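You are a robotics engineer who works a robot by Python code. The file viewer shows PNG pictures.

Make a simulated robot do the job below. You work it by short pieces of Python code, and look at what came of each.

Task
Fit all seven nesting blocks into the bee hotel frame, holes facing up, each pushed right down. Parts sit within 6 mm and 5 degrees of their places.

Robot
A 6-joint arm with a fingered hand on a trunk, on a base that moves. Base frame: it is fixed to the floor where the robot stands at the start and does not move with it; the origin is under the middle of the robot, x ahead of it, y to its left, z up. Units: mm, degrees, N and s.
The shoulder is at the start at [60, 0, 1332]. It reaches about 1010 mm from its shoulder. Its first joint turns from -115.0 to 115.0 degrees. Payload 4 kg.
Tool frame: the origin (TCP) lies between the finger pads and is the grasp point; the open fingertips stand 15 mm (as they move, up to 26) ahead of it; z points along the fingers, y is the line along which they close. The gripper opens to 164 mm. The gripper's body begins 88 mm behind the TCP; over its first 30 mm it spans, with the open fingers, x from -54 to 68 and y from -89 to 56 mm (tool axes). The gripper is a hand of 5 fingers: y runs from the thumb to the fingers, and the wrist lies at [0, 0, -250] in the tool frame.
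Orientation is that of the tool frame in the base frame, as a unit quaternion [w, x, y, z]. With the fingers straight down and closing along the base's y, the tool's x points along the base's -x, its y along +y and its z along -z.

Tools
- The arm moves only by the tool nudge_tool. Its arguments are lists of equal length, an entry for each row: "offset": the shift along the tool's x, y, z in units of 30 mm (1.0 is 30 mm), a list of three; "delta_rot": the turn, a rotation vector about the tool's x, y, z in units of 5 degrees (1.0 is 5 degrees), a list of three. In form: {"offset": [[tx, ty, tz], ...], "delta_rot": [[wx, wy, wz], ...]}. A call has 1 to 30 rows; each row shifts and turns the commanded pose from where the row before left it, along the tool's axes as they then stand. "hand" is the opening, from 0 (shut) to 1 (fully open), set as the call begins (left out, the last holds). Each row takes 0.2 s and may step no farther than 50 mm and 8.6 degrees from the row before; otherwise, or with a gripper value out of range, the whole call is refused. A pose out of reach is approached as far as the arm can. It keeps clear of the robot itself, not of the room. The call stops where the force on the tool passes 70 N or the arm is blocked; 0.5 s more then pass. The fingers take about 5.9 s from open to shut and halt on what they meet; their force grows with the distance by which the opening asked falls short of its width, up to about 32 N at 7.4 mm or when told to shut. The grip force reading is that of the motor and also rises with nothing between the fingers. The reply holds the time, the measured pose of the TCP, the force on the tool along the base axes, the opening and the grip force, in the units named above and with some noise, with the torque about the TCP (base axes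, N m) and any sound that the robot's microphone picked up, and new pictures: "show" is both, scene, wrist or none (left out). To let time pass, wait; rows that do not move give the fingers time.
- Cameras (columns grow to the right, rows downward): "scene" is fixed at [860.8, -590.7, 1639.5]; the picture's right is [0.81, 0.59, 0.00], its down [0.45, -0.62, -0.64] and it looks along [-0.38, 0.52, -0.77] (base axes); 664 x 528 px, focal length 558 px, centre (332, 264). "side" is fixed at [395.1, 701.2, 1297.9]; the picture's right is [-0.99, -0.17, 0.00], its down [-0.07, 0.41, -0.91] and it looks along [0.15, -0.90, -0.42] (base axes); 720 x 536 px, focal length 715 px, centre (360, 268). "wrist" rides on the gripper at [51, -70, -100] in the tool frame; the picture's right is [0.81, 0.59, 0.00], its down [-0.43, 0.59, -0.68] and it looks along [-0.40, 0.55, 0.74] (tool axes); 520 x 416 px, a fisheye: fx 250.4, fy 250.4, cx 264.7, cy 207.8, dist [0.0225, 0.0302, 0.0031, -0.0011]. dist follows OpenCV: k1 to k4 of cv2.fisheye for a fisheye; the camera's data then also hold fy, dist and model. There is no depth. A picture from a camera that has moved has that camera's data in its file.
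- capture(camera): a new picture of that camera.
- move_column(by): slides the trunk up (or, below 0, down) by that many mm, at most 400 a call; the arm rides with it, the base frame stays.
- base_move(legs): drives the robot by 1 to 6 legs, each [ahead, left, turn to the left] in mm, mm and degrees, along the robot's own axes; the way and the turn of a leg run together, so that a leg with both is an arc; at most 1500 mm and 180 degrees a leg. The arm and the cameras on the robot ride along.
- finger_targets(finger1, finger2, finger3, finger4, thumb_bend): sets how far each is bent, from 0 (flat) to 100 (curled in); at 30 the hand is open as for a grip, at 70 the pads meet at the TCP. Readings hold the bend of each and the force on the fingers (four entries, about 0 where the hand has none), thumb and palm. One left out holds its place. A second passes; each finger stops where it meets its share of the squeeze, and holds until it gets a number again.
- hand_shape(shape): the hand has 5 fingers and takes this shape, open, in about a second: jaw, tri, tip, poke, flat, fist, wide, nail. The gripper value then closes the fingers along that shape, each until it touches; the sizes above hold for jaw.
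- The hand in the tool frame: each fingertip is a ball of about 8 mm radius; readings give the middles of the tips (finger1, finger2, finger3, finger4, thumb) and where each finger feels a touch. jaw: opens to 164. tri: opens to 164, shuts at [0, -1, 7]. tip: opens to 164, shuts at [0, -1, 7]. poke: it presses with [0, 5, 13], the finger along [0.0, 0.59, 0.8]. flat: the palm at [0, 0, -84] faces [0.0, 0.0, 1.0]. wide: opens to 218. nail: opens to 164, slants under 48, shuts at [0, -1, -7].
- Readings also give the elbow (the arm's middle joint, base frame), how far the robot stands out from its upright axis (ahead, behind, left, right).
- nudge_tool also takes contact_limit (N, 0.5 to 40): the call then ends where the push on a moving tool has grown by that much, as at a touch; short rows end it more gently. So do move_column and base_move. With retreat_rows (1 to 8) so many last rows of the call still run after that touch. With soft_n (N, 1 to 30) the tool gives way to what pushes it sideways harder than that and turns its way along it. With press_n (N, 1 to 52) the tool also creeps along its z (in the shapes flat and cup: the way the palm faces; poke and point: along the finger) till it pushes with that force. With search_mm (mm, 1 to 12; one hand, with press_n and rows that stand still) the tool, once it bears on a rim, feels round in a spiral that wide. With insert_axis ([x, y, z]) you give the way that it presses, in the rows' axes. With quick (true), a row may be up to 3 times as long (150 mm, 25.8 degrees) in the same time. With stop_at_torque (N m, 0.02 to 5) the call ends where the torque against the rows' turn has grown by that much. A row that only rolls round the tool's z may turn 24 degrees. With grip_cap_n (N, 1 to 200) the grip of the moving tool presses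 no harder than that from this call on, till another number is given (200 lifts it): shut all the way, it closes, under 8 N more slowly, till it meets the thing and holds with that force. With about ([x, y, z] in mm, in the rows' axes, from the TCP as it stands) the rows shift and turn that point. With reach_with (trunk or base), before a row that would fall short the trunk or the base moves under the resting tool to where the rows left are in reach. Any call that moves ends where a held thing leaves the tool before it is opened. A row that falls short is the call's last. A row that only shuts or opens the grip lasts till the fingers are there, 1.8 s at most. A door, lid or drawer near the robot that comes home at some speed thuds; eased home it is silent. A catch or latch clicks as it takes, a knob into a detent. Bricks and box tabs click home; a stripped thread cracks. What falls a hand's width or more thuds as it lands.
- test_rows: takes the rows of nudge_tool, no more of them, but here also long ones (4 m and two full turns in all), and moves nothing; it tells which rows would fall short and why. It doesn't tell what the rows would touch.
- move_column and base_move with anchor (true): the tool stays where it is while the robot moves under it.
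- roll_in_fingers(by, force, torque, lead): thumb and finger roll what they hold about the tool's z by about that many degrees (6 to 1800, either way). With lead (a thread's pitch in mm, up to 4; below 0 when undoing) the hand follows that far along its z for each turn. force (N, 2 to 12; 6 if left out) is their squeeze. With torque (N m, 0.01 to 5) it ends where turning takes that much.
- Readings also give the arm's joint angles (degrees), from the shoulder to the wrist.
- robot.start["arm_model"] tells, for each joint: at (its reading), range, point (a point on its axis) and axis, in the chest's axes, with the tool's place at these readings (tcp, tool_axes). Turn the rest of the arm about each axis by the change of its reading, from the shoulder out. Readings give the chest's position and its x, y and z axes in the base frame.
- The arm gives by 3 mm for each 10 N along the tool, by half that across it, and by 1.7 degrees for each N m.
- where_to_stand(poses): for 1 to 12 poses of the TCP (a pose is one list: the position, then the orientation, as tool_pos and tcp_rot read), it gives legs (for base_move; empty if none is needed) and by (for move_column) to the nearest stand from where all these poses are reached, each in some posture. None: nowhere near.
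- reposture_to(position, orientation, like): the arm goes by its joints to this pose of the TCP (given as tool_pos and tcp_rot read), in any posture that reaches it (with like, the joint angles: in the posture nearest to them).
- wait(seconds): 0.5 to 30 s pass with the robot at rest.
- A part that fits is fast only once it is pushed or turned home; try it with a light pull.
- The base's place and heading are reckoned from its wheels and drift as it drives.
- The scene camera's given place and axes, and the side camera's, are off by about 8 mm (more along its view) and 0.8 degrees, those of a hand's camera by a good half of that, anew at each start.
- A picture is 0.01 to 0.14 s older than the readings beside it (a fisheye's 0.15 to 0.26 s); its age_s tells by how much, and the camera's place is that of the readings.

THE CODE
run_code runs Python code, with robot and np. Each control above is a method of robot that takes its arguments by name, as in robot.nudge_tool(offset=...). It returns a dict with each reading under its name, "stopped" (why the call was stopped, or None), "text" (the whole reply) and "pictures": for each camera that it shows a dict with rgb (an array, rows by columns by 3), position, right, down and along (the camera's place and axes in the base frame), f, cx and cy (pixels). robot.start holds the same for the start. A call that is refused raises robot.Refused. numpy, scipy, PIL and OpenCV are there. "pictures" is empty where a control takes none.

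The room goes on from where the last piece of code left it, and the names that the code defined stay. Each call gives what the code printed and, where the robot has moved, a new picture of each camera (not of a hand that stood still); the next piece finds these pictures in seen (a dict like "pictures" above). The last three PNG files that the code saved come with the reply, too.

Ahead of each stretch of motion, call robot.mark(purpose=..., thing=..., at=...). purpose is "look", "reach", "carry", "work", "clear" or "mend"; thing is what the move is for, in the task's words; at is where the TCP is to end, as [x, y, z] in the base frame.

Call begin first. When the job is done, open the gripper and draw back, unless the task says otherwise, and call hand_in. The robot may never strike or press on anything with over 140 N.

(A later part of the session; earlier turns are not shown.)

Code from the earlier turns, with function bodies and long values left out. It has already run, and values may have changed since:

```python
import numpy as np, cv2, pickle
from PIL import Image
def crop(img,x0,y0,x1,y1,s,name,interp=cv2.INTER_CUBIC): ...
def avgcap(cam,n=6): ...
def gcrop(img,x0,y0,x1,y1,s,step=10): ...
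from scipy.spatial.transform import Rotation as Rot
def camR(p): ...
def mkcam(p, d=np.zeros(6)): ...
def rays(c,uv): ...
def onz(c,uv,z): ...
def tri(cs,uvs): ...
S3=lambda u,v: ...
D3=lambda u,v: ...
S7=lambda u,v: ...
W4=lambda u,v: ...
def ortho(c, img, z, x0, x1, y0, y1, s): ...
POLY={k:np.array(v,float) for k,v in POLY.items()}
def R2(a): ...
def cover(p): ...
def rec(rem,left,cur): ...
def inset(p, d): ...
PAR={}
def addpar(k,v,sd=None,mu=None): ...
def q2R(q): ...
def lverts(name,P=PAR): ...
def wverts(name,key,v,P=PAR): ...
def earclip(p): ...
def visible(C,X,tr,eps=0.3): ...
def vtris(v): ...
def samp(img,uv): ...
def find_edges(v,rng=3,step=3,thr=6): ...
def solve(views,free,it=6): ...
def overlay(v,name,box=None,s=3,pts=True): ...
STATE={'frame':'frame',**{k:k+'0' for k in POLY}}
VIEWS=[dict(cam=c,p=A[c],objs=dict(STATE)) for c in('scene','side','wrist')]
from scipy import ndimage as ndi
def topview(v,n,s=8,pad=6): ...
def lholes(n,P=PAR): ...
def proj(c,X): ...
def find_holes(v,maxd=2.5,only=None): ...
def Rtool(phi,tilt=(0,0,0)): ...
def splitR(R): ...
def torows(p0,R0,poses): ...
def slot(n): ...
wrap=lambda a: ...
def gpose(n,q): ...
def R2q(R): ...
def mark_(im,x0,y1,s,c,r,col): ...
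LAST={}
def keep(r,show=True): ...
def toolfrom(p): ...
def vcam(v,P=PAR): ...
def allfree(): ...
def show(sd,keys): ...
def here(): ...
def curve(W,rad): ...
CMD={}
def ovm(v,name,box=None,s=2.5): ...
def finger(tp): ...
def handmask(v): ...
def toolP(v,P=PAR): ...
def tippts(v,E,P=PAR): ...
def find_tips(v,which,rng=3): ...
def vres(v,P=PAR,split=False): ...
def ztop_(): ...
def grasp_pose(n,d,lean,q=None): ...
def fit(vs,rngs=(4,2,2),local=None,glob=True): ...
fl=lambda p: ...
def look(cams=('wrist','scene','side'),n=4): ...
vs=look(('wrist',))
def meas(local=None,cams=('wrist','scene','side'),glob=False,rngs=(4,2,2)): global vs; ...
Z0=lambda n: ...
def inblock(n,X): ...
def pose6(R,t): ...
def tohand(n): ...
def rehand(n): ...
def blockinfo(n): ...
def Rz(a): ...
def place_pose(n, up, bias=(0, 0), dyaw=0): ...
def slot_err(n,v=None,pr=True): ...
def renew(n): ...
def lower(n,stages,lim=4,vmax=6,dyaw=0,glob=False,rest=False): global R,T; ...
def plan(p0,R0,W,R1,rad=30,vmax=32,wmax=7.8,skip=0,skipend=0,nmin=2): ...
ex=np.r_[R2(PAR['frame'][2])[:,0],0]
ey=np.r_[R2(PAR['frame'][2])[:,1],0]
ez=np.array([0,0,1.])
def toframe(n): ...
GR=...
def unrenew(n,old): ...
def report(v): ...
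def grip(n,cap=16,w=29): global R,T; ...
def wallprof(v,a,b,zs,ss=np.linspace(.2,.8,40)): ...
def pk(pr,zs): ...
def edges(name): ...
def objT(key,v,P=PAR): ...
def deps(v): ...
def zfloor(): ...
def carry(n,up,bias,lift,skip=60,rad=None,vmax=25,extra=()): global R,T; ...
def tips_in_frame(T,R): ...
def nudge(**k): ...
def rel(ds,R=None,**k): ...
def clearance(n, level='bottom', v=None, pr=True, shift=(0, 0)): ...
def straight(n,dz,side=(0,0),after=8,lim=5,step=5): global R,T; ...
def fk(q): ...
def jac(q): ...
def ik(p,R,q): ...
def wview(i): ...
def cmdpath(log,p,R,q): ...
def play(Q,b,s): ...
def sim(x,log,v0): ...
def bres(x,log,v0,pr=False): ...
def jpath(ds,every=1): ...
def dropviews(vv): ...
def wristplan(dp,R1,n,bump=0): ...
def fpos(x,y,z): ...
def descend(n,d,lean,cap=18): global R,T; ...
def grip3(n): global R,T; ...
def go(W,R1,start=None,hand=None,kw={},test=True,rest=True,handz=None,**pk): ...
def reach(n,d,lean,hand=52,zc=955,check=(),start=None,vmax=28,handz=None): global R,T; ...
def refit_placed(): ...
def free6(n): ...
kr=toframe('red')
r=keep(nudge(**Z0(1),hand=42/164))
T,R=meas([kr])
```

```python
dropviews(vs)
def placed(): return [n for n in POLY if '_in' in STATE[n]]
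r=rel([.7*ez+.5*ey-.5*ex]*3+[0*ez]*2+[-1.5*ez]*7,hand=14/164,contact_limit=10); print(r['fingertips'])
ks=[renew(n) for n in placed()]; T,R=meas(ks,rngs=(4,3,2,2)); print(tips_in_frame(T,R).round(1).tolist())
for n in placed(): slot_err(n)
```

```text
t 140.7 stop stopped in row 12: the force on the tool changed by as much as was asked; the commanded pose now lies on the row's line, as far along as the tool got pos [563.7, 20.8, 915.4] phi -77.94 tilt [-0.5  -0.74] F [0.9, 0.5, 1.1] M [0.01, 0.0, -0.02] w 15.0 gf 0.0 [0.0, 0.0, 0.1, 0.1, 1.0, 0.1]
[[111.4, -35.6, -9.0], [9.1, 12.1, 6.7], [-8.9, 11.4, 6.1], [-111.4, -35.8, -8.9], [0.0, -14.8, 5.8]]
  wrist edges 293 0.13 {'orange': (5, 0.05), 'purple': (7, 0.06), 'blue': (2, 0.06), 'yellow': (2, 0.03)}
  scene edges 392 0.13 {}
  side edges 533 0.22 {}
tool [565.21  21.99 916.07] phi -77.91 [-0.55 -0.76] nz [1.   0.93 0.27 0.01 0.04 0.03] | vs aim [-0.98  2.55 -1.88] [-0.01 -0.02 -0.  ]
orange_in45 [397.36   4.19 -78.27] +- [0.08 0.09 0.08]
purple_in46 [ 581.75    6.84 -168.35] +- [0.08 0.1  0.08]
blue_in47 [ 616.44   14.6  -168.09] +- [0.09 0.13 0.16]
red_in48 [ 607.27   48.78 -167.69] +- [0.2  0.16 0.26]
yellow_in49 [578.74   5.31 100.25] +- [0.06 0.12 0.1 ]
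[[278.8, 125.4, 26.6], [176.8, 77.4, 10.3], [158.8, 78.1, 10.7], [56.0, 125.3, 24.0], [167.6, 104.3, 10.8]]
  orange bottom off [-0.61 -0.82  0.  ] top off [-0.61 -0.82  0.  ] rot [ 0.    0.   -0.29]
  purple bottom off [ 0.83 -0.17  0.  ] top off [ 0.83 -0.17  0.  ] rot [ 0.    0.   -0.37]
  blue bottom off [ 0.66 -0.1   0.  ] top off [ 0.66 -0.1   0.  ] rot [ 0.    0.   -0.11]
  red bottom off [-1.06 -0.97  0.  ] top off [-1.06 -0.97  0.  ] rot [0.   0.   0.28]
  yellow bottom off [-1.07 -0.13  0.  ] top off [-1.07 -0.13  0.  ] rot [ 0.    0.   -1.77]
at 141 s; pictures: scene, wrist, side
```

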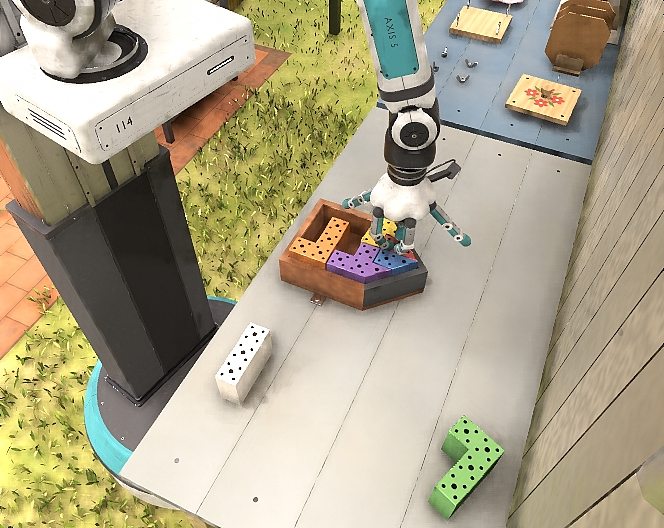

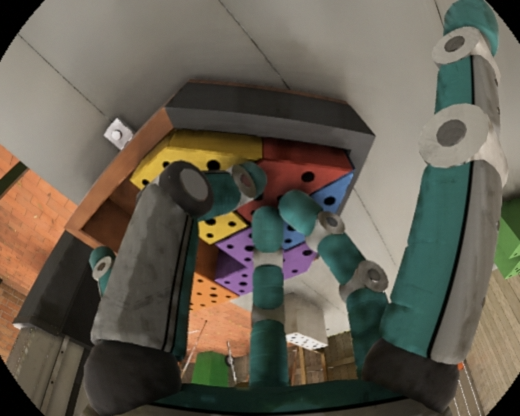

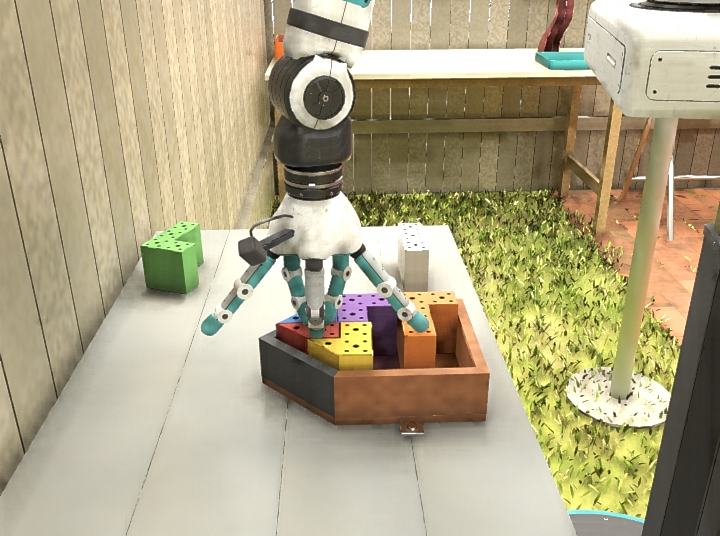

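```python
robot.mark(purpose='mend',thing='yellow nesting block',at=fl(T-38*ex+3*ey))
ds=[4*ez-1*ex,2*ez-9*ex+ey,-13*ex+ey,-13*ex+ey,-1.5*ez-7*ex,-2.5*ez-2*ex]
print(robot.test_rows(offset=[(R.T@d/30).tolist() for d in ds],delta_rot=[[0,0,0]]*len(ds))['text'][:60])
r=rel(ds+[0*ez]*2); CMD['p']=T+sum(ds); T,R=meas([STATE['red'],STATE['blue']]); tf=tips_in_frame(T,R); print(tf.round(1).tolist())
assert 109<tf[2,0] and tf[1,0]<138 and tf[[1,2],1].min()>76
r=rel([0*ez]*4+[1.5*ex]*5+[0*ez]*2,press_n=5); print(r.get('mean force'))
ks=[renew(n) for n in('yellow','red','blue')]; T,R=meas(ks,rngs=(6,4,3,2,2)); print(tips_in_frame(T,R).round(1).tolist())
for n in placed(): slot_err(n)
```

```text
every row is in reach
fingertips at the last pose, as now be
t 142.4 stop None pos [519.8, 15.8, 917.9] phi -77.94 tilt [-0.5  -0.74] F [0.6, 0.0, 0.1] M [0.01, -0.01, -0.03] w 13.5 gf 0.1 [0.0, 0.0, 0.0, 0.1, 0.0, 0.1]
  wrist edges 482 0.13 {'orange': (12, 0.08), 'purple': (4, 0.1), 'blue': (6, 0.05), 'red': (6, 0.05), 'yellow': (6, 0.13)}
  scene edges 398 0.13 {}
  side edges 459 0.13 {'white': (1, 0.13)}
tool [520.39  15.17 918.45] phi -77.91 [-0.55 -0.84] nz [ 1.04  1.89  0.92  0.02 -0.05  0.14] | vs aim [-0.18 -0.39  0.39] [-0.02 -0.1  -0.  ]
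red_in48 [ 607.23   48.71 -167.57] +- [0.07 0.09 0.11]
blue_in47 [ 616.39   14.74 -167.78] +- [0.07 0.12 0.14]
[[233.6, 128.0, 29.1], [131.5, 80.0, 12.7], [113.5, 80.7, 13.1], [10.8, 128.0, 26.2], [122.4, 106.7, 11.8]]
t 144.8 stop None pos [527.1, 18.4, 914.2] phi -77.83 tilt [-0.5  -0.74] F [-2.0, 0.0, 4.5] M [0.03, 0.04, -0.01] w 14.4 gf 0.1 [0.0, 0.1, 0.9, 0.0, 4.3, 0.1]
[-1.64, -0.48, 5.51]
  wrist edges 471 0.13 {'orange': (10, 0.08), 'purple': (5, 0.03), 'blue': (5, 0.08), 'red': (5, 0.04), 'yellow': (4, 0.09)}
  scene edges 403 0.13 {}
  side edges 470 0.13 {'blue': (4, 0.13)}
tool [527.33  17.29 916.3 ] phi -77.85 [-0.54 -0.75] nz [-0.37 -0.84  0.28  0.01 -0.02  0.03] | vs aim [ 6.76  1.73 -1.77] [ 0.   -0.01  0.07]
yellow_in50 [579.37   5.33 100.43] +- [0.07 0.09 0.09]
red_in51 [ 607.18   48.75 -167.4 ] +- [0.07 0.09 0.11]
blue_in52 [ 616.4    14.69 -167.73] +- [0.08 0.13 0.16]
[[241.8, 129.1, 26.3], [137.9, 80.2, 11.3], [120.8, 81.4, 11.6], [18.0, 128.5, 24.3], [128.9, 107.6, 11.1]]
  orange bottom off [-0.61 -0.82  0.  ] top off [-0.61 -0.82  0.  ] rot [ 0.    0.   -0.29]
  purple bottom off [ 0.83 -0.17  0.  ] top off [ 0.83 -0.17  0.  ] rot [ 0.    0.   -0.37]
  blue bottom off [ 0.75 -0.28  0.  ] top off [ 0.75 -0.28  0.  ] rot [0.   0.   0.24]
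  red bottom off [-1.06 -1.21  0.  ] top off [-1.06 -1.21  0.  ] rot [0.   0.   0.57]
  yellow bottom off [-0.56 -0.36  0.  ] top off [-0.56 -0.36  0.  ] rot [ 0.    0.   -1.59]
at 145 s; pictures: scene, wrist, side
```

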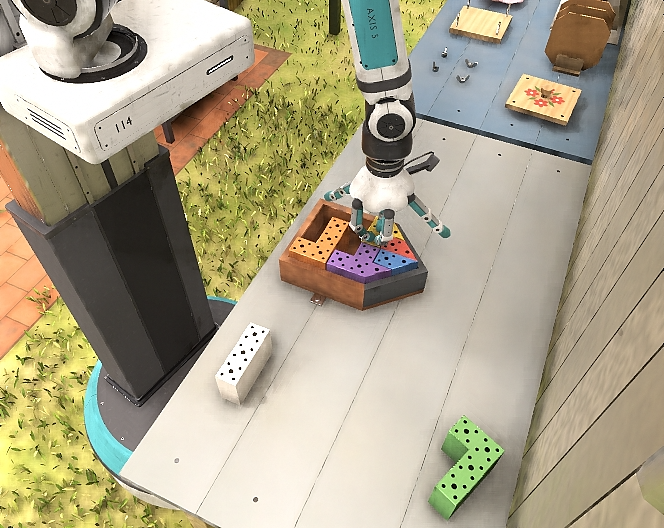

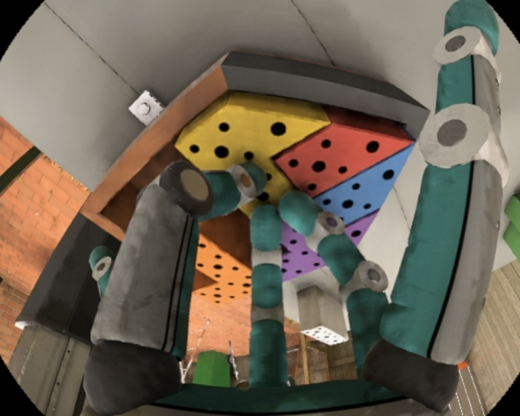

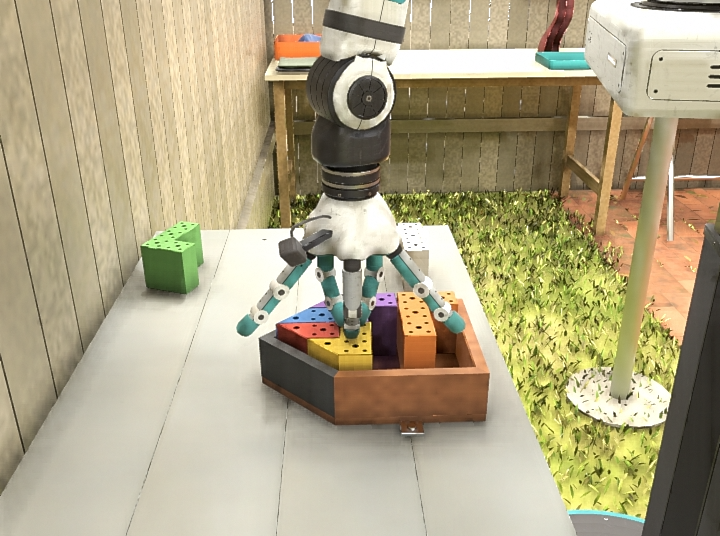

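```python
Rt_=Rot.from_rotvec(-np.radians(20)*ex).as_matrix()@Rtool(-78); th=np.array([0,-33.5,6.]); 
print('finger above thumb',(Rt_@(np.array([19.5,27,6])-th))[2])
Pa=fpos(92,81,17)-Rt_@th
robot.mark(purpose='mend',thing='yellow nesting block',at=fl(fpos(102,81,-4)-Rt_@th))
r=go([T+10*ez,Pa],Rt_,start=(T-1.5*ez,R),hand=52/164,rad=6,vmax=9,wmax=3.5,skip=8)
T,R=meas([STATE[n] for n in('yellow','red','blue')]); print(tips_in_frame(T,R).round(1).tolist()); slot_err('yellow')
```

```text
finger above thumb 20.693987429964587
t 147.1 stop None pos [498.5, -30.1, 932.9] phi -78.12 tilt [-19.17  -3.85] F [-0.4, 0.6, -0.4] M [-0.01, -0.02, -0.01] w 51.8 gf 0.0 [0.0, 0.0, 0.0, 0.0, 0.0, 0.0]
  rest F [0.5, 0.6, -0.3] M [0.0, 0.02, 0.03] q [-38.3, 44.4, 0.0, 123.2, -40.7, 27.4, 155.3]
  rows 10 aim [499.2 -30.9 933.4]
  wrist edges 424 0.16 {'orange': (12, 0.13), 'purple': (16, 0.03), 'blue': (6, 0.03), 'red': (6, 0.05), 'yellow': (9, 0.07)}
  scene edges 382 0.13 {}
  side edges 505 0.13 {'blue': (6, 0.12)}
tool [499.48 -30.04 933.78] phi -78.10 [-19.34  -3.95] nz [ 0.49  0.41  0.8  -0.04 -0.02  0.01] | vs aim [0.28 0.86 0.38] [ 0.23  0.18 -0.12]
yellow_in50 [579.39   5.36 100.4 ] +- [0.04 0.06 0.05]
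red_in51 [ 607.31   48.73 -167.65] +- [0.06 0.09 0.09]
blue_in52 [ 616.45   14.76 -167.82] +- [0.06 0.1  0.11]
[[203.4, 89.2, 31.7], [113.1, 25.5, 38.2], [72.5, 24.7, 38.2], [-18.9, 89.3, 31.0], [92.7, 81.3, 16.8]]
  yellow bottom off [-0.52 -0.33  0.  ] top off [-0.52 -0.33  0.  ] rot [ 0.    0.   -1.62]
at 148 s; pictures: scene, wrist, side
```

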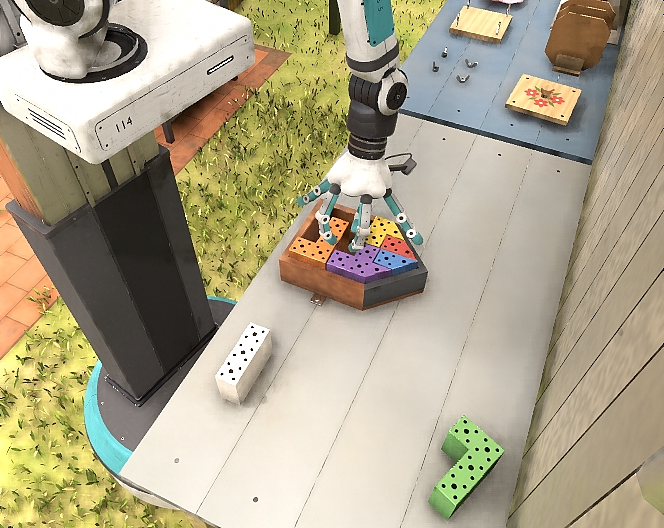

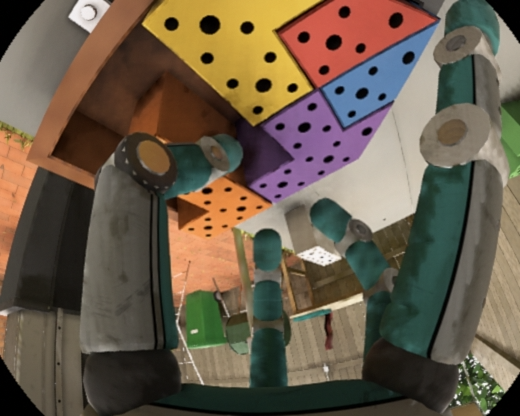

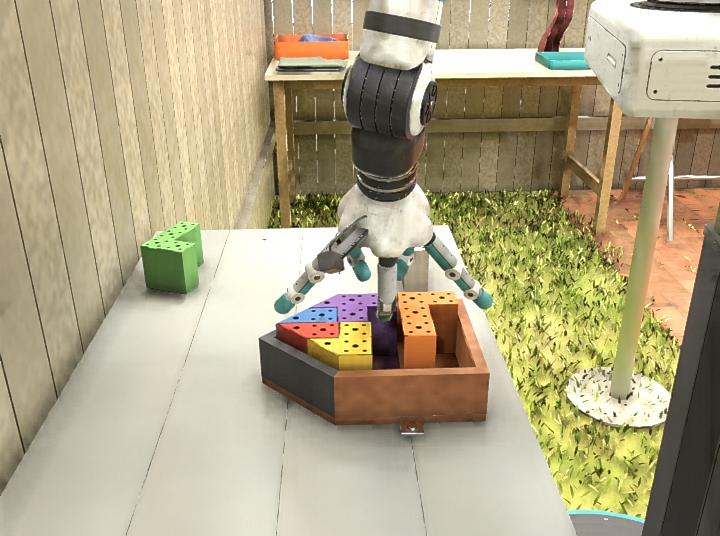

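```python
ds=[-4*ez,-5*ez,-5*ez+.5*ex,-4*ez+.5*ex,-2.5*ez+1*ex,-.5*ez+2*ex]+[1.5*ex]*6
r=rel(ds+[0*ez]*2,contact_limit=6); CMD['p']=T+sum(ds); print(r.get('touch'))
ks=[renew(n) for n in placed()]; T,R=meas(ks,rngs=(6,4,3,2,2)); print(tips_in_frame(T,R).round(1).tolist())
for n in placed(): slot_err(n)
```

```text
t 150.8 stop None pos [510.8, -28.5, 912.0] phi -78.00 tilt [-19.29  -3.76] F [-3.2, -1.7, 0.4] M [-0.01, 0.07, 0.1] w 51.7 gf 0.1 [0.1, 0.0, 0.1, 0.0, 3.4, 0.0]
[None, None, None, None, [6.2, -37.2, 3.0]]
  wrist edges 461 0.16 {'orange': (13, 0.11), 'purple': (11, 0.06), 'blue': (6, 0.03), 'red': (6, 0.09), 'yellow': (10, 0.09)}
  scene edges 352 0.13 {}
  side edges 445 0.18 {}
tool [510.86 -28.32 911.77] phi -77.93 [-19.38  -3.86] nz [ 0.3   0.35  0.23  0.01 -0.03 -0.04] | vs aim [-1.34 -0.98 -1.  ] [0.18 0.32 0.02]
orange_in53 [397.34   4.41 -78.33] +- [0.05 0.07 0.05]
purple_in54 [ 581.75    6.82 -168.42] +- [0.06 0.08 0.06]
blue_in55 [ 616.45   14.69 -167.84] +- [0.07 0.11 0.12]
red_in56 [ 608.97   49.52 -167.26] +- [0.06 0.07 0.07]
yellow_in57 [582.65   7.67 102.98] +- [0.04 0.06 0.04]
[[214.8, 88.7, 9.4], [124.7, 24.9, 16.2], [84.1, 24.0, 16.2], [-7.5, 88.4, 9.3], [103.6, 82.0, -4.4]]
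  orange bottom off [-0.64 -0.63  0.  ] top off [-0.64 -0.63  0.  ] rot [ 0.    0.   -0.35]
  purple bottom off [ 0.78 -0.11  0.  ] top off [ 0.78 -0.11  0.  ] rot [ 0.    0.   -0.45]
  blue bottom off [ 0.77 -0.21  0.  ] top off [ 0.77 -0.21  0.  ] rot [0.   0.   0.14]
  red bottom off [ 0.89 -0.94  0.  ] top off [ 0.89 -0.94  0.  ] rot [0.   0.   0.71]
  yellow bottom off [ 1.52 -0.63  0.  ] top off [ 1.52 -0.63  0.  ] rot [0.   0.   0.96]
at 151 s; pictures: scene, wrist, side
```

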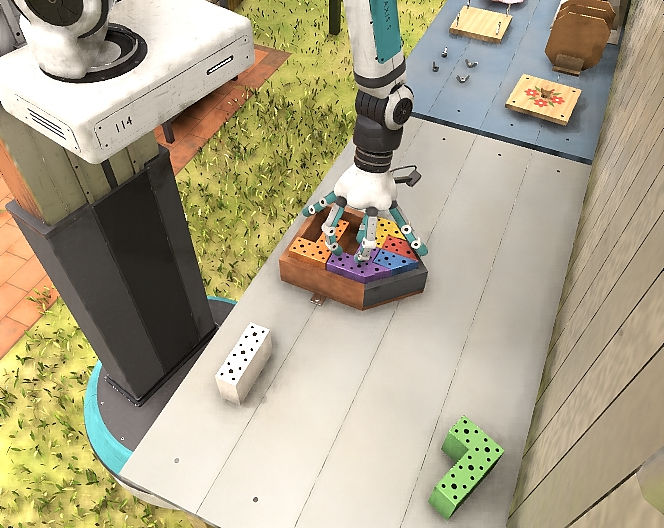

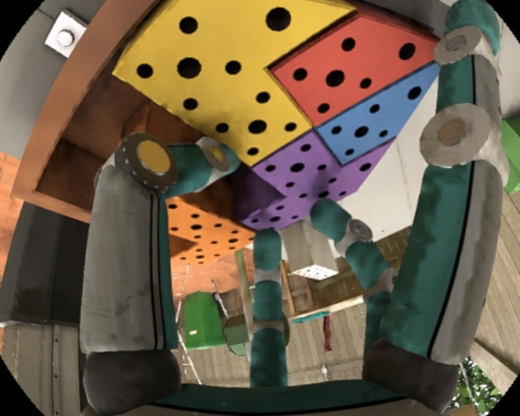

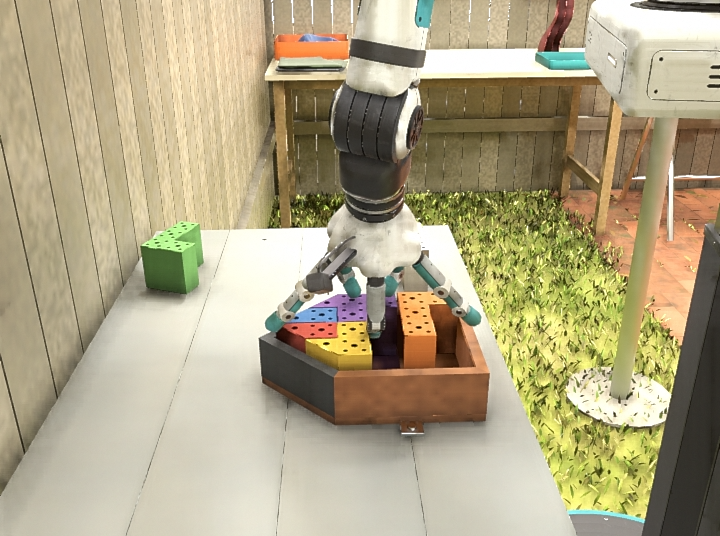

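```python
nf=np.array([np.cos(np.radians(12)),np.sin(np.radians(12)),0]); tf_=np.array([-nf[1],nf[0],0])
def fenceview(v,d,ts,zs):
    G=d*nf+ts[None,:,None]*tf_+zs[:,None,None]*ez; uv=proj(vcam(v),G.reshape(-1,3)).reshape(len(zs),len(ts),2); h,w=v['p']['rgb'].shape[:2]
    ok=(uv[...,0]>2)&(uv[...,0]<w-2)&(uv[...,1]>2)&(uv[...,1]<h-2); u=np.clip(uv,0,[w-1,h-1]).astype(int)
    if v.get('mask') is not None: ok&=~v['mask'][u[...,1],u[...,0]]
    return samp(v['p']['rgb'].astype(np.float32),uv),ok
ts=np.arange(-700,100,1.5); zs=np.arange(1080,840,-3.)
use=[VIEWS[0],VIEWS[1]]+[v for v in VIEWS if v['cam']=='wrist' and fenceview(v,880,ts,zs)[1].mean()>.15][::3]
sc=[]
for d in np.arange(850,960,3.):
    P_=[]
    for v in use:
        im,ok=fenceview(v,d,ts,zs); g=np.log(im.mean(2).clip(5)); g=g-ndi.gaussian_filter1d(g,8,axis=1); g=np.clip(g,-.15,.15); P_.append((g*ok).sum(0)/np.maximum(ok.sum(0),15))
    P_=np.array(P_); C=P_@P_.T; sc.append((d,round(float(C.sum()-np.trace(C)),2)))
print(len(use),sc)
G,RG=grasp_pose('green',6.5,0); print('TCP',G@nf)
for tp in [[20,27,6],[-20,27,6],[111,-36,-9],[-111,-36,-9]]: print(((finger(tp)@RG.T+G)@nf).round())
dbest=max(sc,key=lambda x:x[1])[0]
Image.fromarray(np.vstack([np.clip(im*ok[...,None],0,255) for im,ok in [fenceview(v,dbest,ts,zs) for v in use[:10]]]).astype(np.uint8)).resize((1068,1200)).save('a.png')
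```

```text
4 [(np.float64(850.0), 0.49), (np.float64(853.0), 0.43), (np.float64(856.0), 0.44), (np.float64(859.0), 0.23), (np.float64(862.0), 0.11), (np.float64(865.0), -0.12), (np.float64(868.0), 0.75), (np.float64(871.0), -0.19), (np.float64(874.0), 0.21), (np.float64(877.0), 0.48), (np.float64(880.0), 0.78), (np.float64(883.0), 0.74), (np.float64(886.0), 0.56), (np.float64(889.0), 1.33), (np.float64(892.0), 0.48), (np.float64(895.0), 0.69), (np.float64(898.0), 0.51), (np.float64(901.0), 0.63), (np.float64(904.0), 0.6), (np.float64(907.0), 0.96), (np.float64(910.0), 0.62), (np.float64(913.0), 0.84), (np.float64(916.0), 0.24), (np.float64(919.0), 0.22), (np.float64(922.0), 0.2), (np.float64(925.0), 0.05), (np.float64(928.0), 0.69), (np.float64(931.0), 0.49), (np.float64(934.0), 0.16), (np.float64(937.0), 1.17), (np.float64(940.0), 0.53), (np.float64(943.0), 0.66), (np.float64(946.0), 0.46), (np.float64(949.0), 0.44), (np.float64(952.0), 0.71), (np.float64(955.0), 0.12), (np.float64(958.0), 0.3)]
TCP 788.4554344144999
[830. 850. 836. 821.]
[811. 821. 814. 806.]
[792. 795. 797. 797.]
[761. 734. 719. 713.]
at 151 s; pictures: a.png
```

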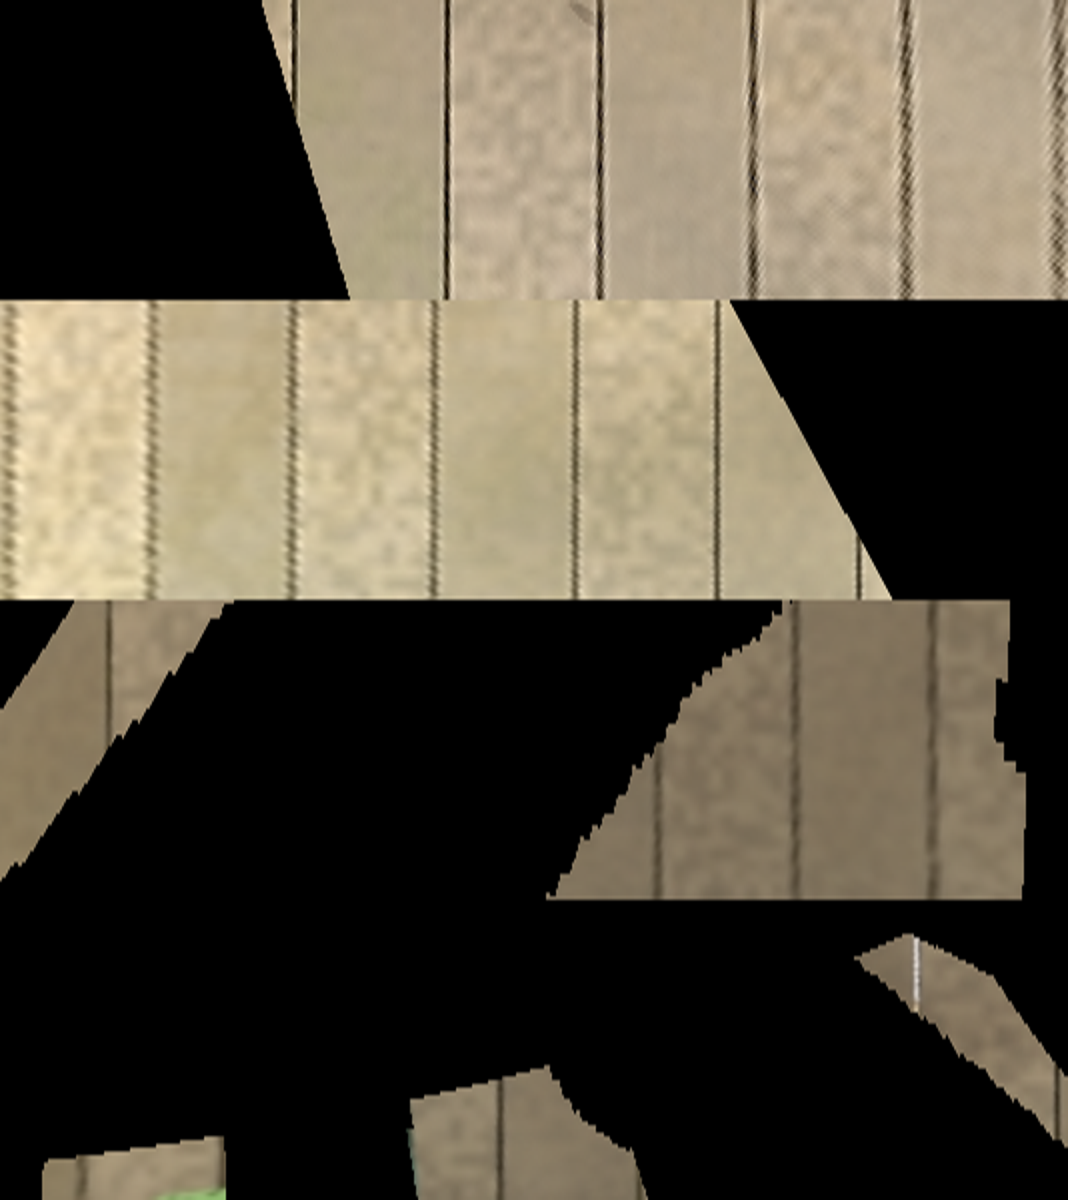

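```python
GR['green']=(57.1,43,0)
G,RG=grasp_pose('green',7,0); old=STATE['green']; print(G@nf)
robot.mark(purpose='reach',thing='green nesting block',at=fl(G))
ks=[renew(n) for n in('yellow','red')]
r=go([T-6*ex+2*ez,np.r_[(T-6*ex)[:2],962],np.r_[(G-4*nf)[:2],955],G+28*ez-3*nf],RG,start=(T+.8*ex,R),rad=[4,(25,50),(60,25)],skip=32,skipend=100,vmax=26,hand=50/164)
k=renew('green'); T,R=meas([k]+ks,rngs=(6,3,2,2)); print('moved by',PAR[k]-PAR[old])
for n in placed(): slot_err(n)
```

```text
783.1530657441214
t 155.5 stop None pos [851.9, -258.4, 918.3] phi -10.46 tilt [0. 0.] F [0.0, 0.1, -0.9] M [0.0, -0.01, -0.01] w 49.7 gf 0.0 [0.1, 0.0, 0.1, 0.0, 0.1, 0.0]
  rest F [0.0, -0.2, -0.7] M [-0.02, 0.03, -0.05] q [5.2, 72.7, 0.0, 57.2, 0.1, 49.9, 5.3]
  rows 21 aim [ 852.58 -258.75  916.03]
  wrist edges 205 0.13 {'green': (20, 0.04)}
  scene edges 343 0.13 {}
  side edges 543 0.19 {}
tool [ 851.15 -257.74  918.49] phi -10.42 [ 0.02 -0.08] nz [-1.61  1.66  0.76 -0.04  0.11  0.02] | vs aim [-1.43  1.01  2.47] [ 0.02 -0.08 -0.1 ]
green_t60 [ 791.82 -290.14  -10.32] +- [0.07 0.1  0.07]
yellow_in58 [582.47   7.49 102.91] +- [0.07 0.15 0.12]
red_in59 [ 608.84   49.58 -167.18] +- [0.19 0.28 0.34]
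moved by [ 0.02 -0.02 -0.  ]
  orange bottom off [-0.64 -0.63  0.  ] top off [-0.64 -0.63  0.  ] rot [ 0.    0.   -0.35]
  purple bottom off [ 0.78 -0.11  0.  ] top off [ 0.78 -0.11  0.  ] rot [ 0.    0.   -0.45]
  blue bottom off [ 0.77 -0.21  0.  ] top off [ 0.77 -0.21  0.  ] rot [0.   0.   0.14]
  red bottom off [ 0.8  -0.92  0.  ] top off [ 0.8  -0.92  0.  ] rot [0.  0.  0.8]
  yellow bottom off [ 1.34 -0.72  0.  ] top off [ 1.34 -0.72  0.  ] rot [0.   0.   0.88]
at 156 s; pictures: scene, wrist, side
```

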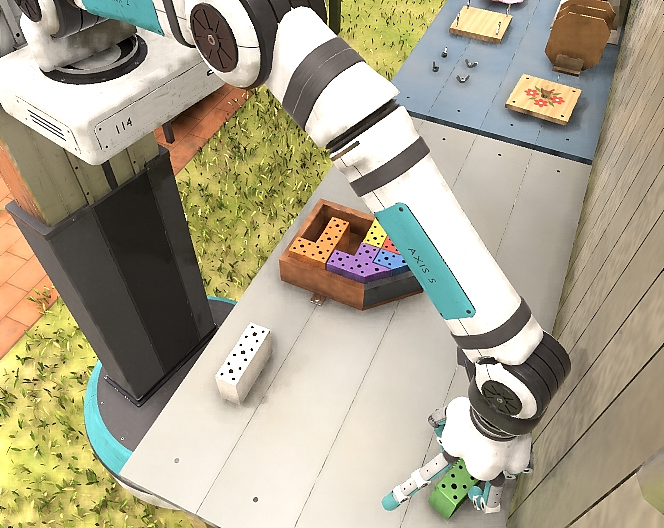

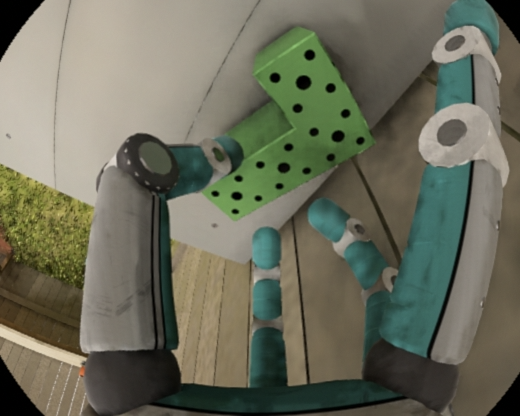

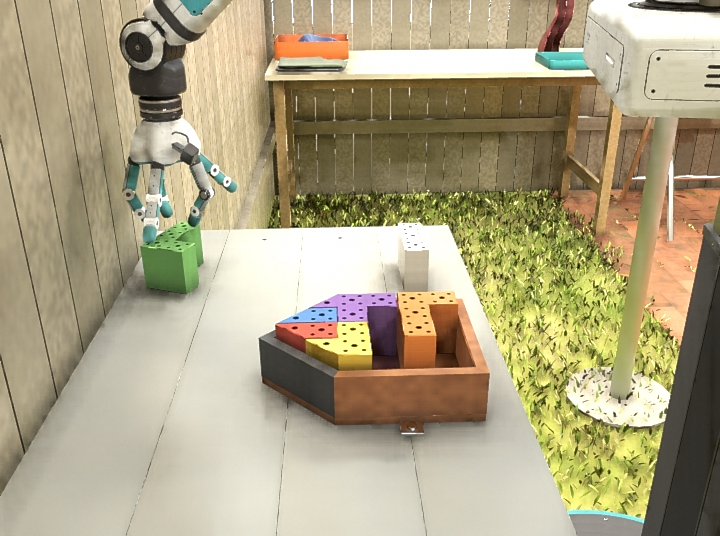

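```python
GR['green']=(57.1,46,0)
r,tp=descend('green',7.5,0,cap=21); dropviews(vs)
assert not r['stopped'] and np.linalg.norm((T-CMD['p'])[:2])<2.0 and tp[[1,2,4],2].max()<-4.5
grip('green',cap=21,w=0)
```

```text
t 158.0 stop None pos [857.4, -257.7, 886.5] phi -10.46 tilt [0. 0.] F [0.7, 0.1, 0.4] M [0.01, -0.02, 0.02] w 49.7 gf 0.0 [0.0, 0.0, 0.0, 0.0, 0.0, 0.0]
  rows 7 aim [ 856.08 -255.2   887.53]
  wrist edges 238 0.13 {'green': (20, 0.05)}
  scene edges 321 0.13 {}
  side edges 526 0.18 {}
tool [ 856.48 -256.67  887.99] phi -10.39 [-0.01 -0.02] nz [-1.27  2.21 -0.31 -0.03  0.01 -0.02] | vs aim [ 0.41 -1.47  0.47] [-0.01 -0.02 -0.07]
[[22.0, 155.8, 8.8], [83.5, 63.8, -7.2], [83.5, 25.8, -8.4], [21.2, -68.9, 10.0], [24.7, 45.1, -7.7]]
t 160.3 stop None pos [857.5, -256.2, 886.5] phi -10.46 tilt [0. 0.] F [-0.1, -0.8, -0.5] M [-0.01, 0.03, -0.01] w 36.3 gf 21.4 [0.0, 10.1, 10.7, 0.0, 20.6, 0.0]
t 160.8 stop None pos [855.9, -256.8, 887.0] phi -10.46 tilt [0. 0.] F [0.1, 1.1, -0.5] M [-0.01, -0.01, -0.01] w 36.7 gf 21.0 [0.0, 10.7, 11.3, 0.0, 22.1, 0.0]
[[96.3, -31.1, 2.8], [10.4, 17.1, 4.9], [-10.6, 17.1, 5.1], [-93.6, -29.8, 4.2], [0.0, -27.2, 6.5]]
  wrist edges 208 0.12 {'green': (20, 0.05)}
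  scene edges 320 0.13 {}
  side edges 523 0.13 {}
tool [ 855.91 -256.51  887.38] phi -10.37 [ 0.01 -0.05] nz [-1.37  2.22 -1.37  0.01  0.    0.01] | vs aim [-0.17 -1.3  -0.15] [ 0.01 -0.05 -0.05]
green_h61 [ 45.06 -58.45   2.51  89.97  -0.56  -0.57] +- [0.03 0.04 0.09 0.03 0.07 0.05]
 block [ 790.88 -291.07  821.94] [-10.4   -0.6   -0.54] tips [[75.5, 55.6, -7.6], [75.5, 34.6, -8.0], [31.1, 45.2, -8.9]]
at 161 s; pictures: scene, wrist, side
```

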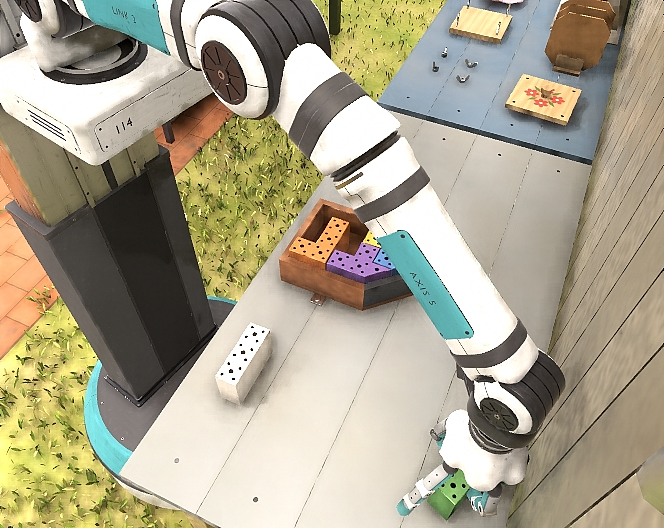

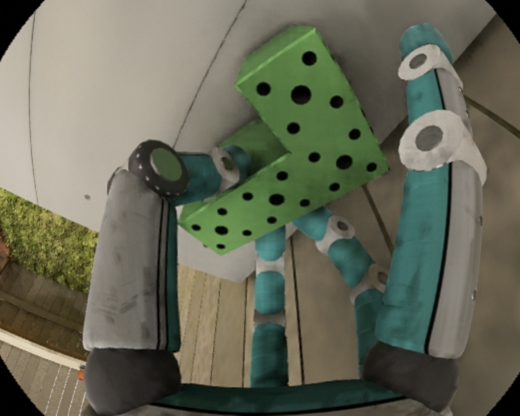

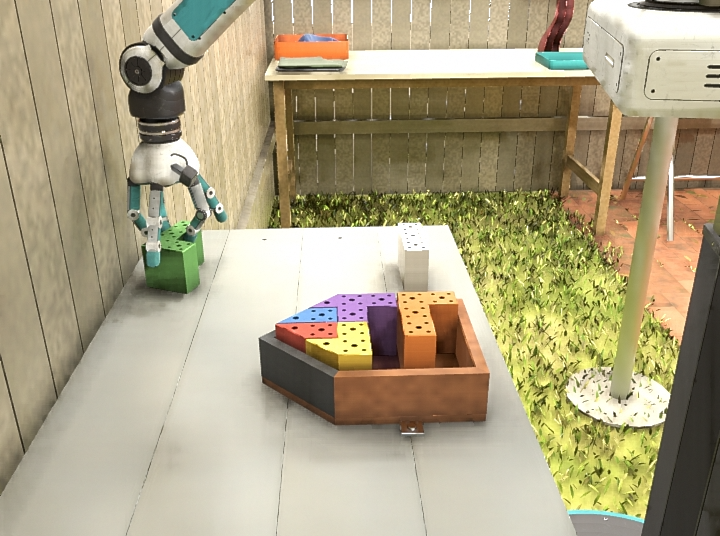

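```python
carry('green',84,(.1,1.5),115,skip=60,rad=[(70,110),(45,18)],extra=[STATE[n] for n in placed()]); refit_placed(); clearance('green'); print(LAST['fingertips'])
```

```text
t 166.6 stop None pos [496.3, -0.0, 979.5] phi 12.34 tilt [0.49 0.79] F [-1.0, -0.1, -2.6] M [-0.03, -0.02, 0.02] w 35.2 gf 21.1 [0.0, 11.4, 12.5, 0.1, 23.8, 0.1]
  rest F [-0.2, 0.1, -2.6] M [-0.04, -0.03, 0.02] q [-30.4, 33.4, 0.0, 129.6, 2.9, 17.5, 15.5]
  rows 24 aim [495.11  -0.11 980.67]
  wrist edges 425 0.13 {'white': (5, 0.07), 'orange': (13, 0.05), 'green': (20, 0.06)}
  scene edges 309 0.13 {}
  side edges 395 0.13 {}
tool [495.57  -0.34 979.35] phi 12.22 [0.45 0.86] nz [-0.97  0.47  0.42  0.    0.06  0.04] | vs aim [ 0.46 -0.24 -1.32] [0.01 0.19 0.17]
green_h62 [ 43.96 -60.88   3.59  88.75  -0.69  -3.03] +- [0.03 0.04 0.07 0.02 0.05 0.05]
orange_in53 [397.23   4.28 -78.25] +- [0.07 0.08 0.05]
purple_in54 [ 581.65    6.89 -168.29] +- [0.12 0.13 0.13]
blue_in55 [ 616.23   15.   -167.57] +- [0.15 0.24 0.3 ]
red_in59 [ 608.93   49.32 -167.36] +- [0.16 0.24 0.3 ]
yellow_in58 [582.44   7.49 102.91] +- [0.09 0.15 0.14]
 block [445.91 -59.06 915.43] [10.96  0.06 -2.43] tips [[77.0, 60.0, -7.0], [76.3, 33.8, -8.2], [31.6, 45.1, -7.9]]
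  green bottom off [-0.8  -1.53 81.43] top off [-0.68  1.35 81.37] rot [-2.43  0.08 -1.06]
  gaps bottom {'orange': -0.16, 'purple': -1.12, 'yellow': 1.73, 'wall+y': 1.95}
[[96.3, -31.1, 2.8], [13.9, 17.5, 5.6], [-12.3, 16.2, 5.5], [-88.3, -28.5, 5.9], [0.0, -28.2, 6.3]]
at 167 s; pictures: scene, wrist, side, a.png
```

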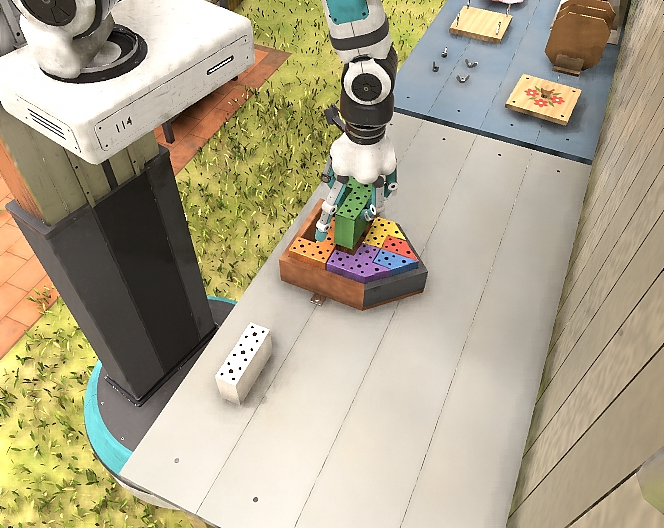

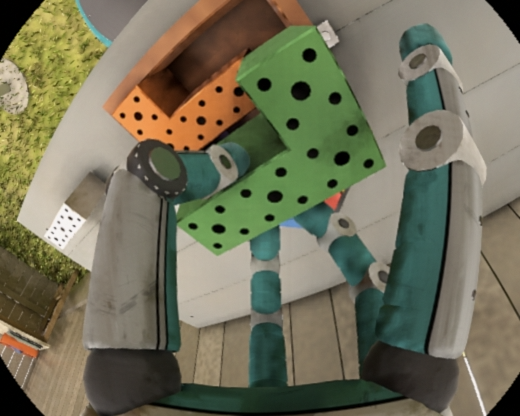

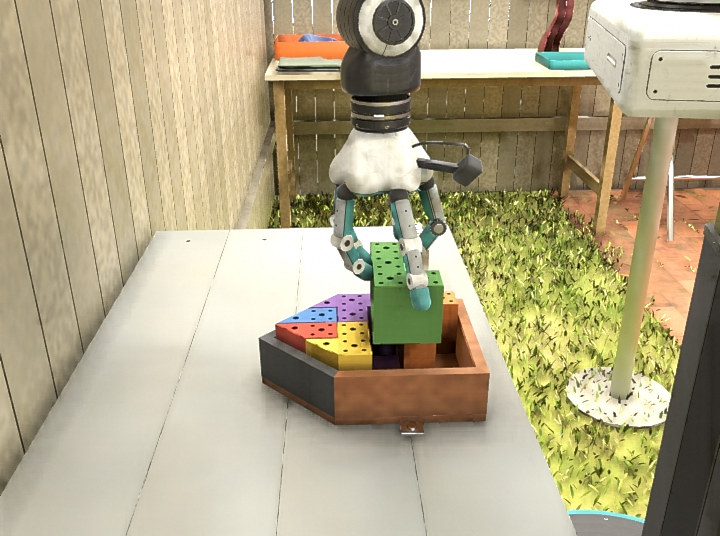

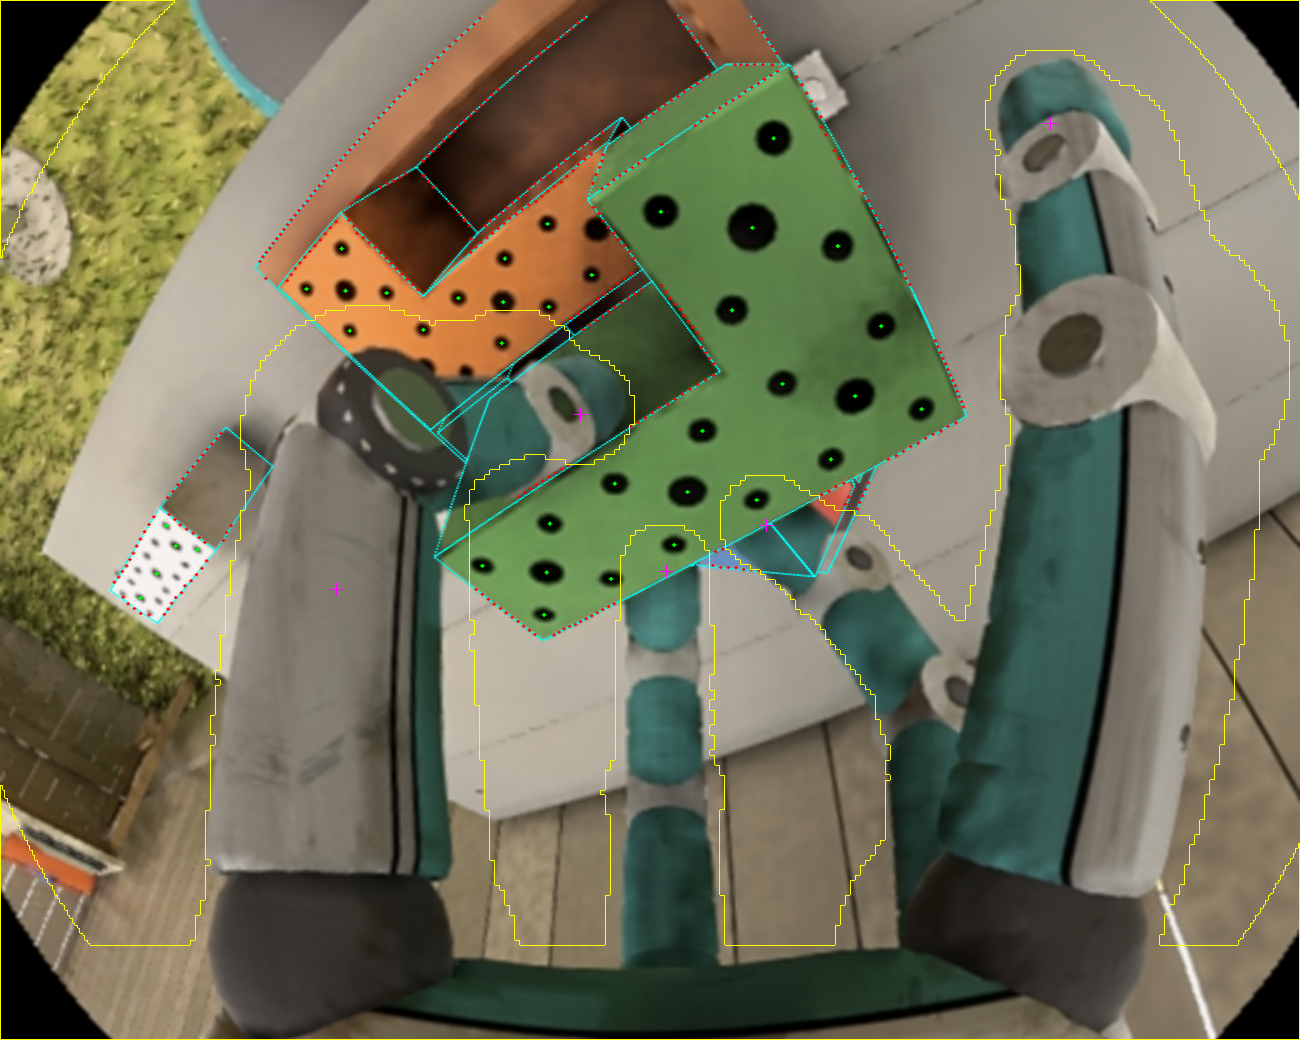

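```python
D=lower('green',[(75,(.2,1.2)),(71.5,(.2,1.2))],vmax=3,lim=3,rest=True); c=clearance('green')
```

```text
t 168.7 stop None pos [496.0, 1.4, 968.1] phi 13.24 tilt [2.59 0.87] F [0.7, 0.2, -1.8] M [-0.06, -0.02, -0.01] w 36.0 gf 21.0 [0.0, 11.6, 13.1, 0.1, 24.7, 0.0]
  rest F [-0.1, 0.1, -2.1] M [-0.01, -0.05, 0.02] q [-29.1, 35.0, 0.0, 129.6, 10.4, 15.1, 5.8]
  rows 6 aim [496.63   0.24 968.89]
  wrist edges 466 0.12 {'white': (6, 0.04), 'orange': (13, 0.03), 'green': (20, 0.05)}
  scene edges 294 0.13 {}
  side edges 377 0.13 {}
tool [497.08  -0.37 968.67] phi 13.22 [2.57 0.99] nz [ 0.1   0.74 -0.28  0.11  0.12 -0.08] | vs aim [ 0.45 -0.61 -0.22] [-0.26 -0.32 -0.09]
green_h63 [ 43.9  -61.     3.75  88.75  -1.    -3.42] +- [0.02 0.03 0.07 0.02 0.05 0.05]
  green bottom off [ 1.09 -0.25 71.04] top off [ 0.42  0.59 71.03] rot [-0.71 -0.56 -0.09]
  gaps bottom {'orange': 1.59, 'purple': 0.59, 'yellow': 0.65, 'wall+y': 1.18}
at 169 s; pictures: scene, wrist, side
```

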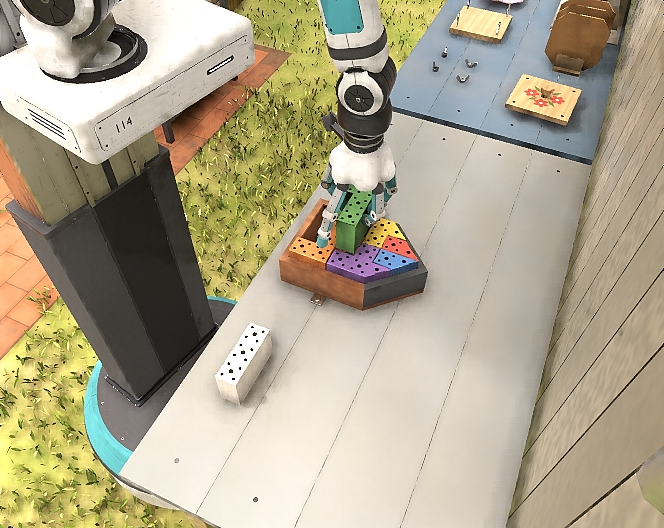

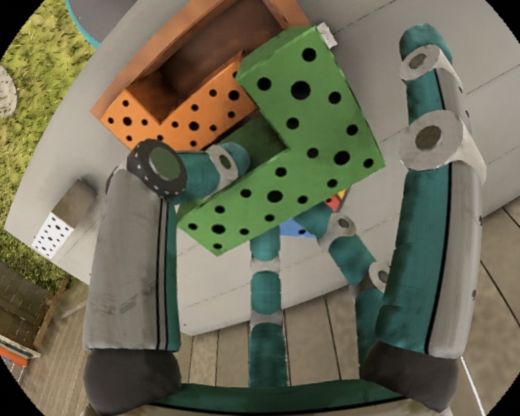

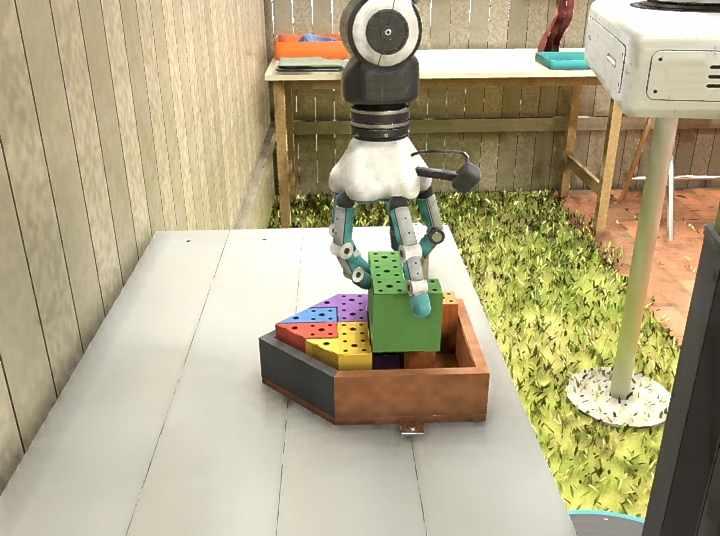

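```python
r,D=straight('green',16.5,(-.3,.1),after=0,lim=3,step=3)
```

```text
t 171.0 stop None pos [496.0, 0.7, 952.9] phi 13.24 tilt [2.59 0.87] F [-0.4, 0.6, -2.4] M [-0.05, -0.05, -0.01] w 36.0 gf 20.7 [0.1, 11.4, 12.4, 0.0, 24.0, 0.0]
[0.27, 0.29, -2.07]
  wrist edges 438 0.13 {'white': (5, 0.07), 'orange': (12, 0.04), 'green': (20, 0.05), 'blue': (2, 0.16)}
  scene edges 295 0.13 {}
  side edges 346 0.13 {'white': (1, 0.2)}
tool [496.81  -0.31 952.34] phi 13.20 [2.58 0.99] nz [-0.16  0.42  1.42  0.02  0.14 -0.01] | vs aim [0.04 0.02 0.17] [ 0.01  0.   -0.01]
green_h64 [ 43.9  -60.89   3.89  88.75  -0.87  -3.49] +- [0.03 0.04 0.08 0.03 0.05 0.05]
  green bottom off [ 0.8  -0.2  54.71] top off [ 0.28  0.7  54.7 ] rot [-0.76 -0.44 -0.1 ]
  gaps bottom {'orange': 1.64, 'purple': 0.64, 'yellow': 0.93, 'wall+y': 1.12}
[[63.0, 177.6, 55.0], [113.2, 96.5, 48.0], [112.4, 70.3, 46.9], [69.3, -6.5, 43.1], [67.8, 81.7, 46.9]]
at 171 s; pictures: scene, wrist, side
```

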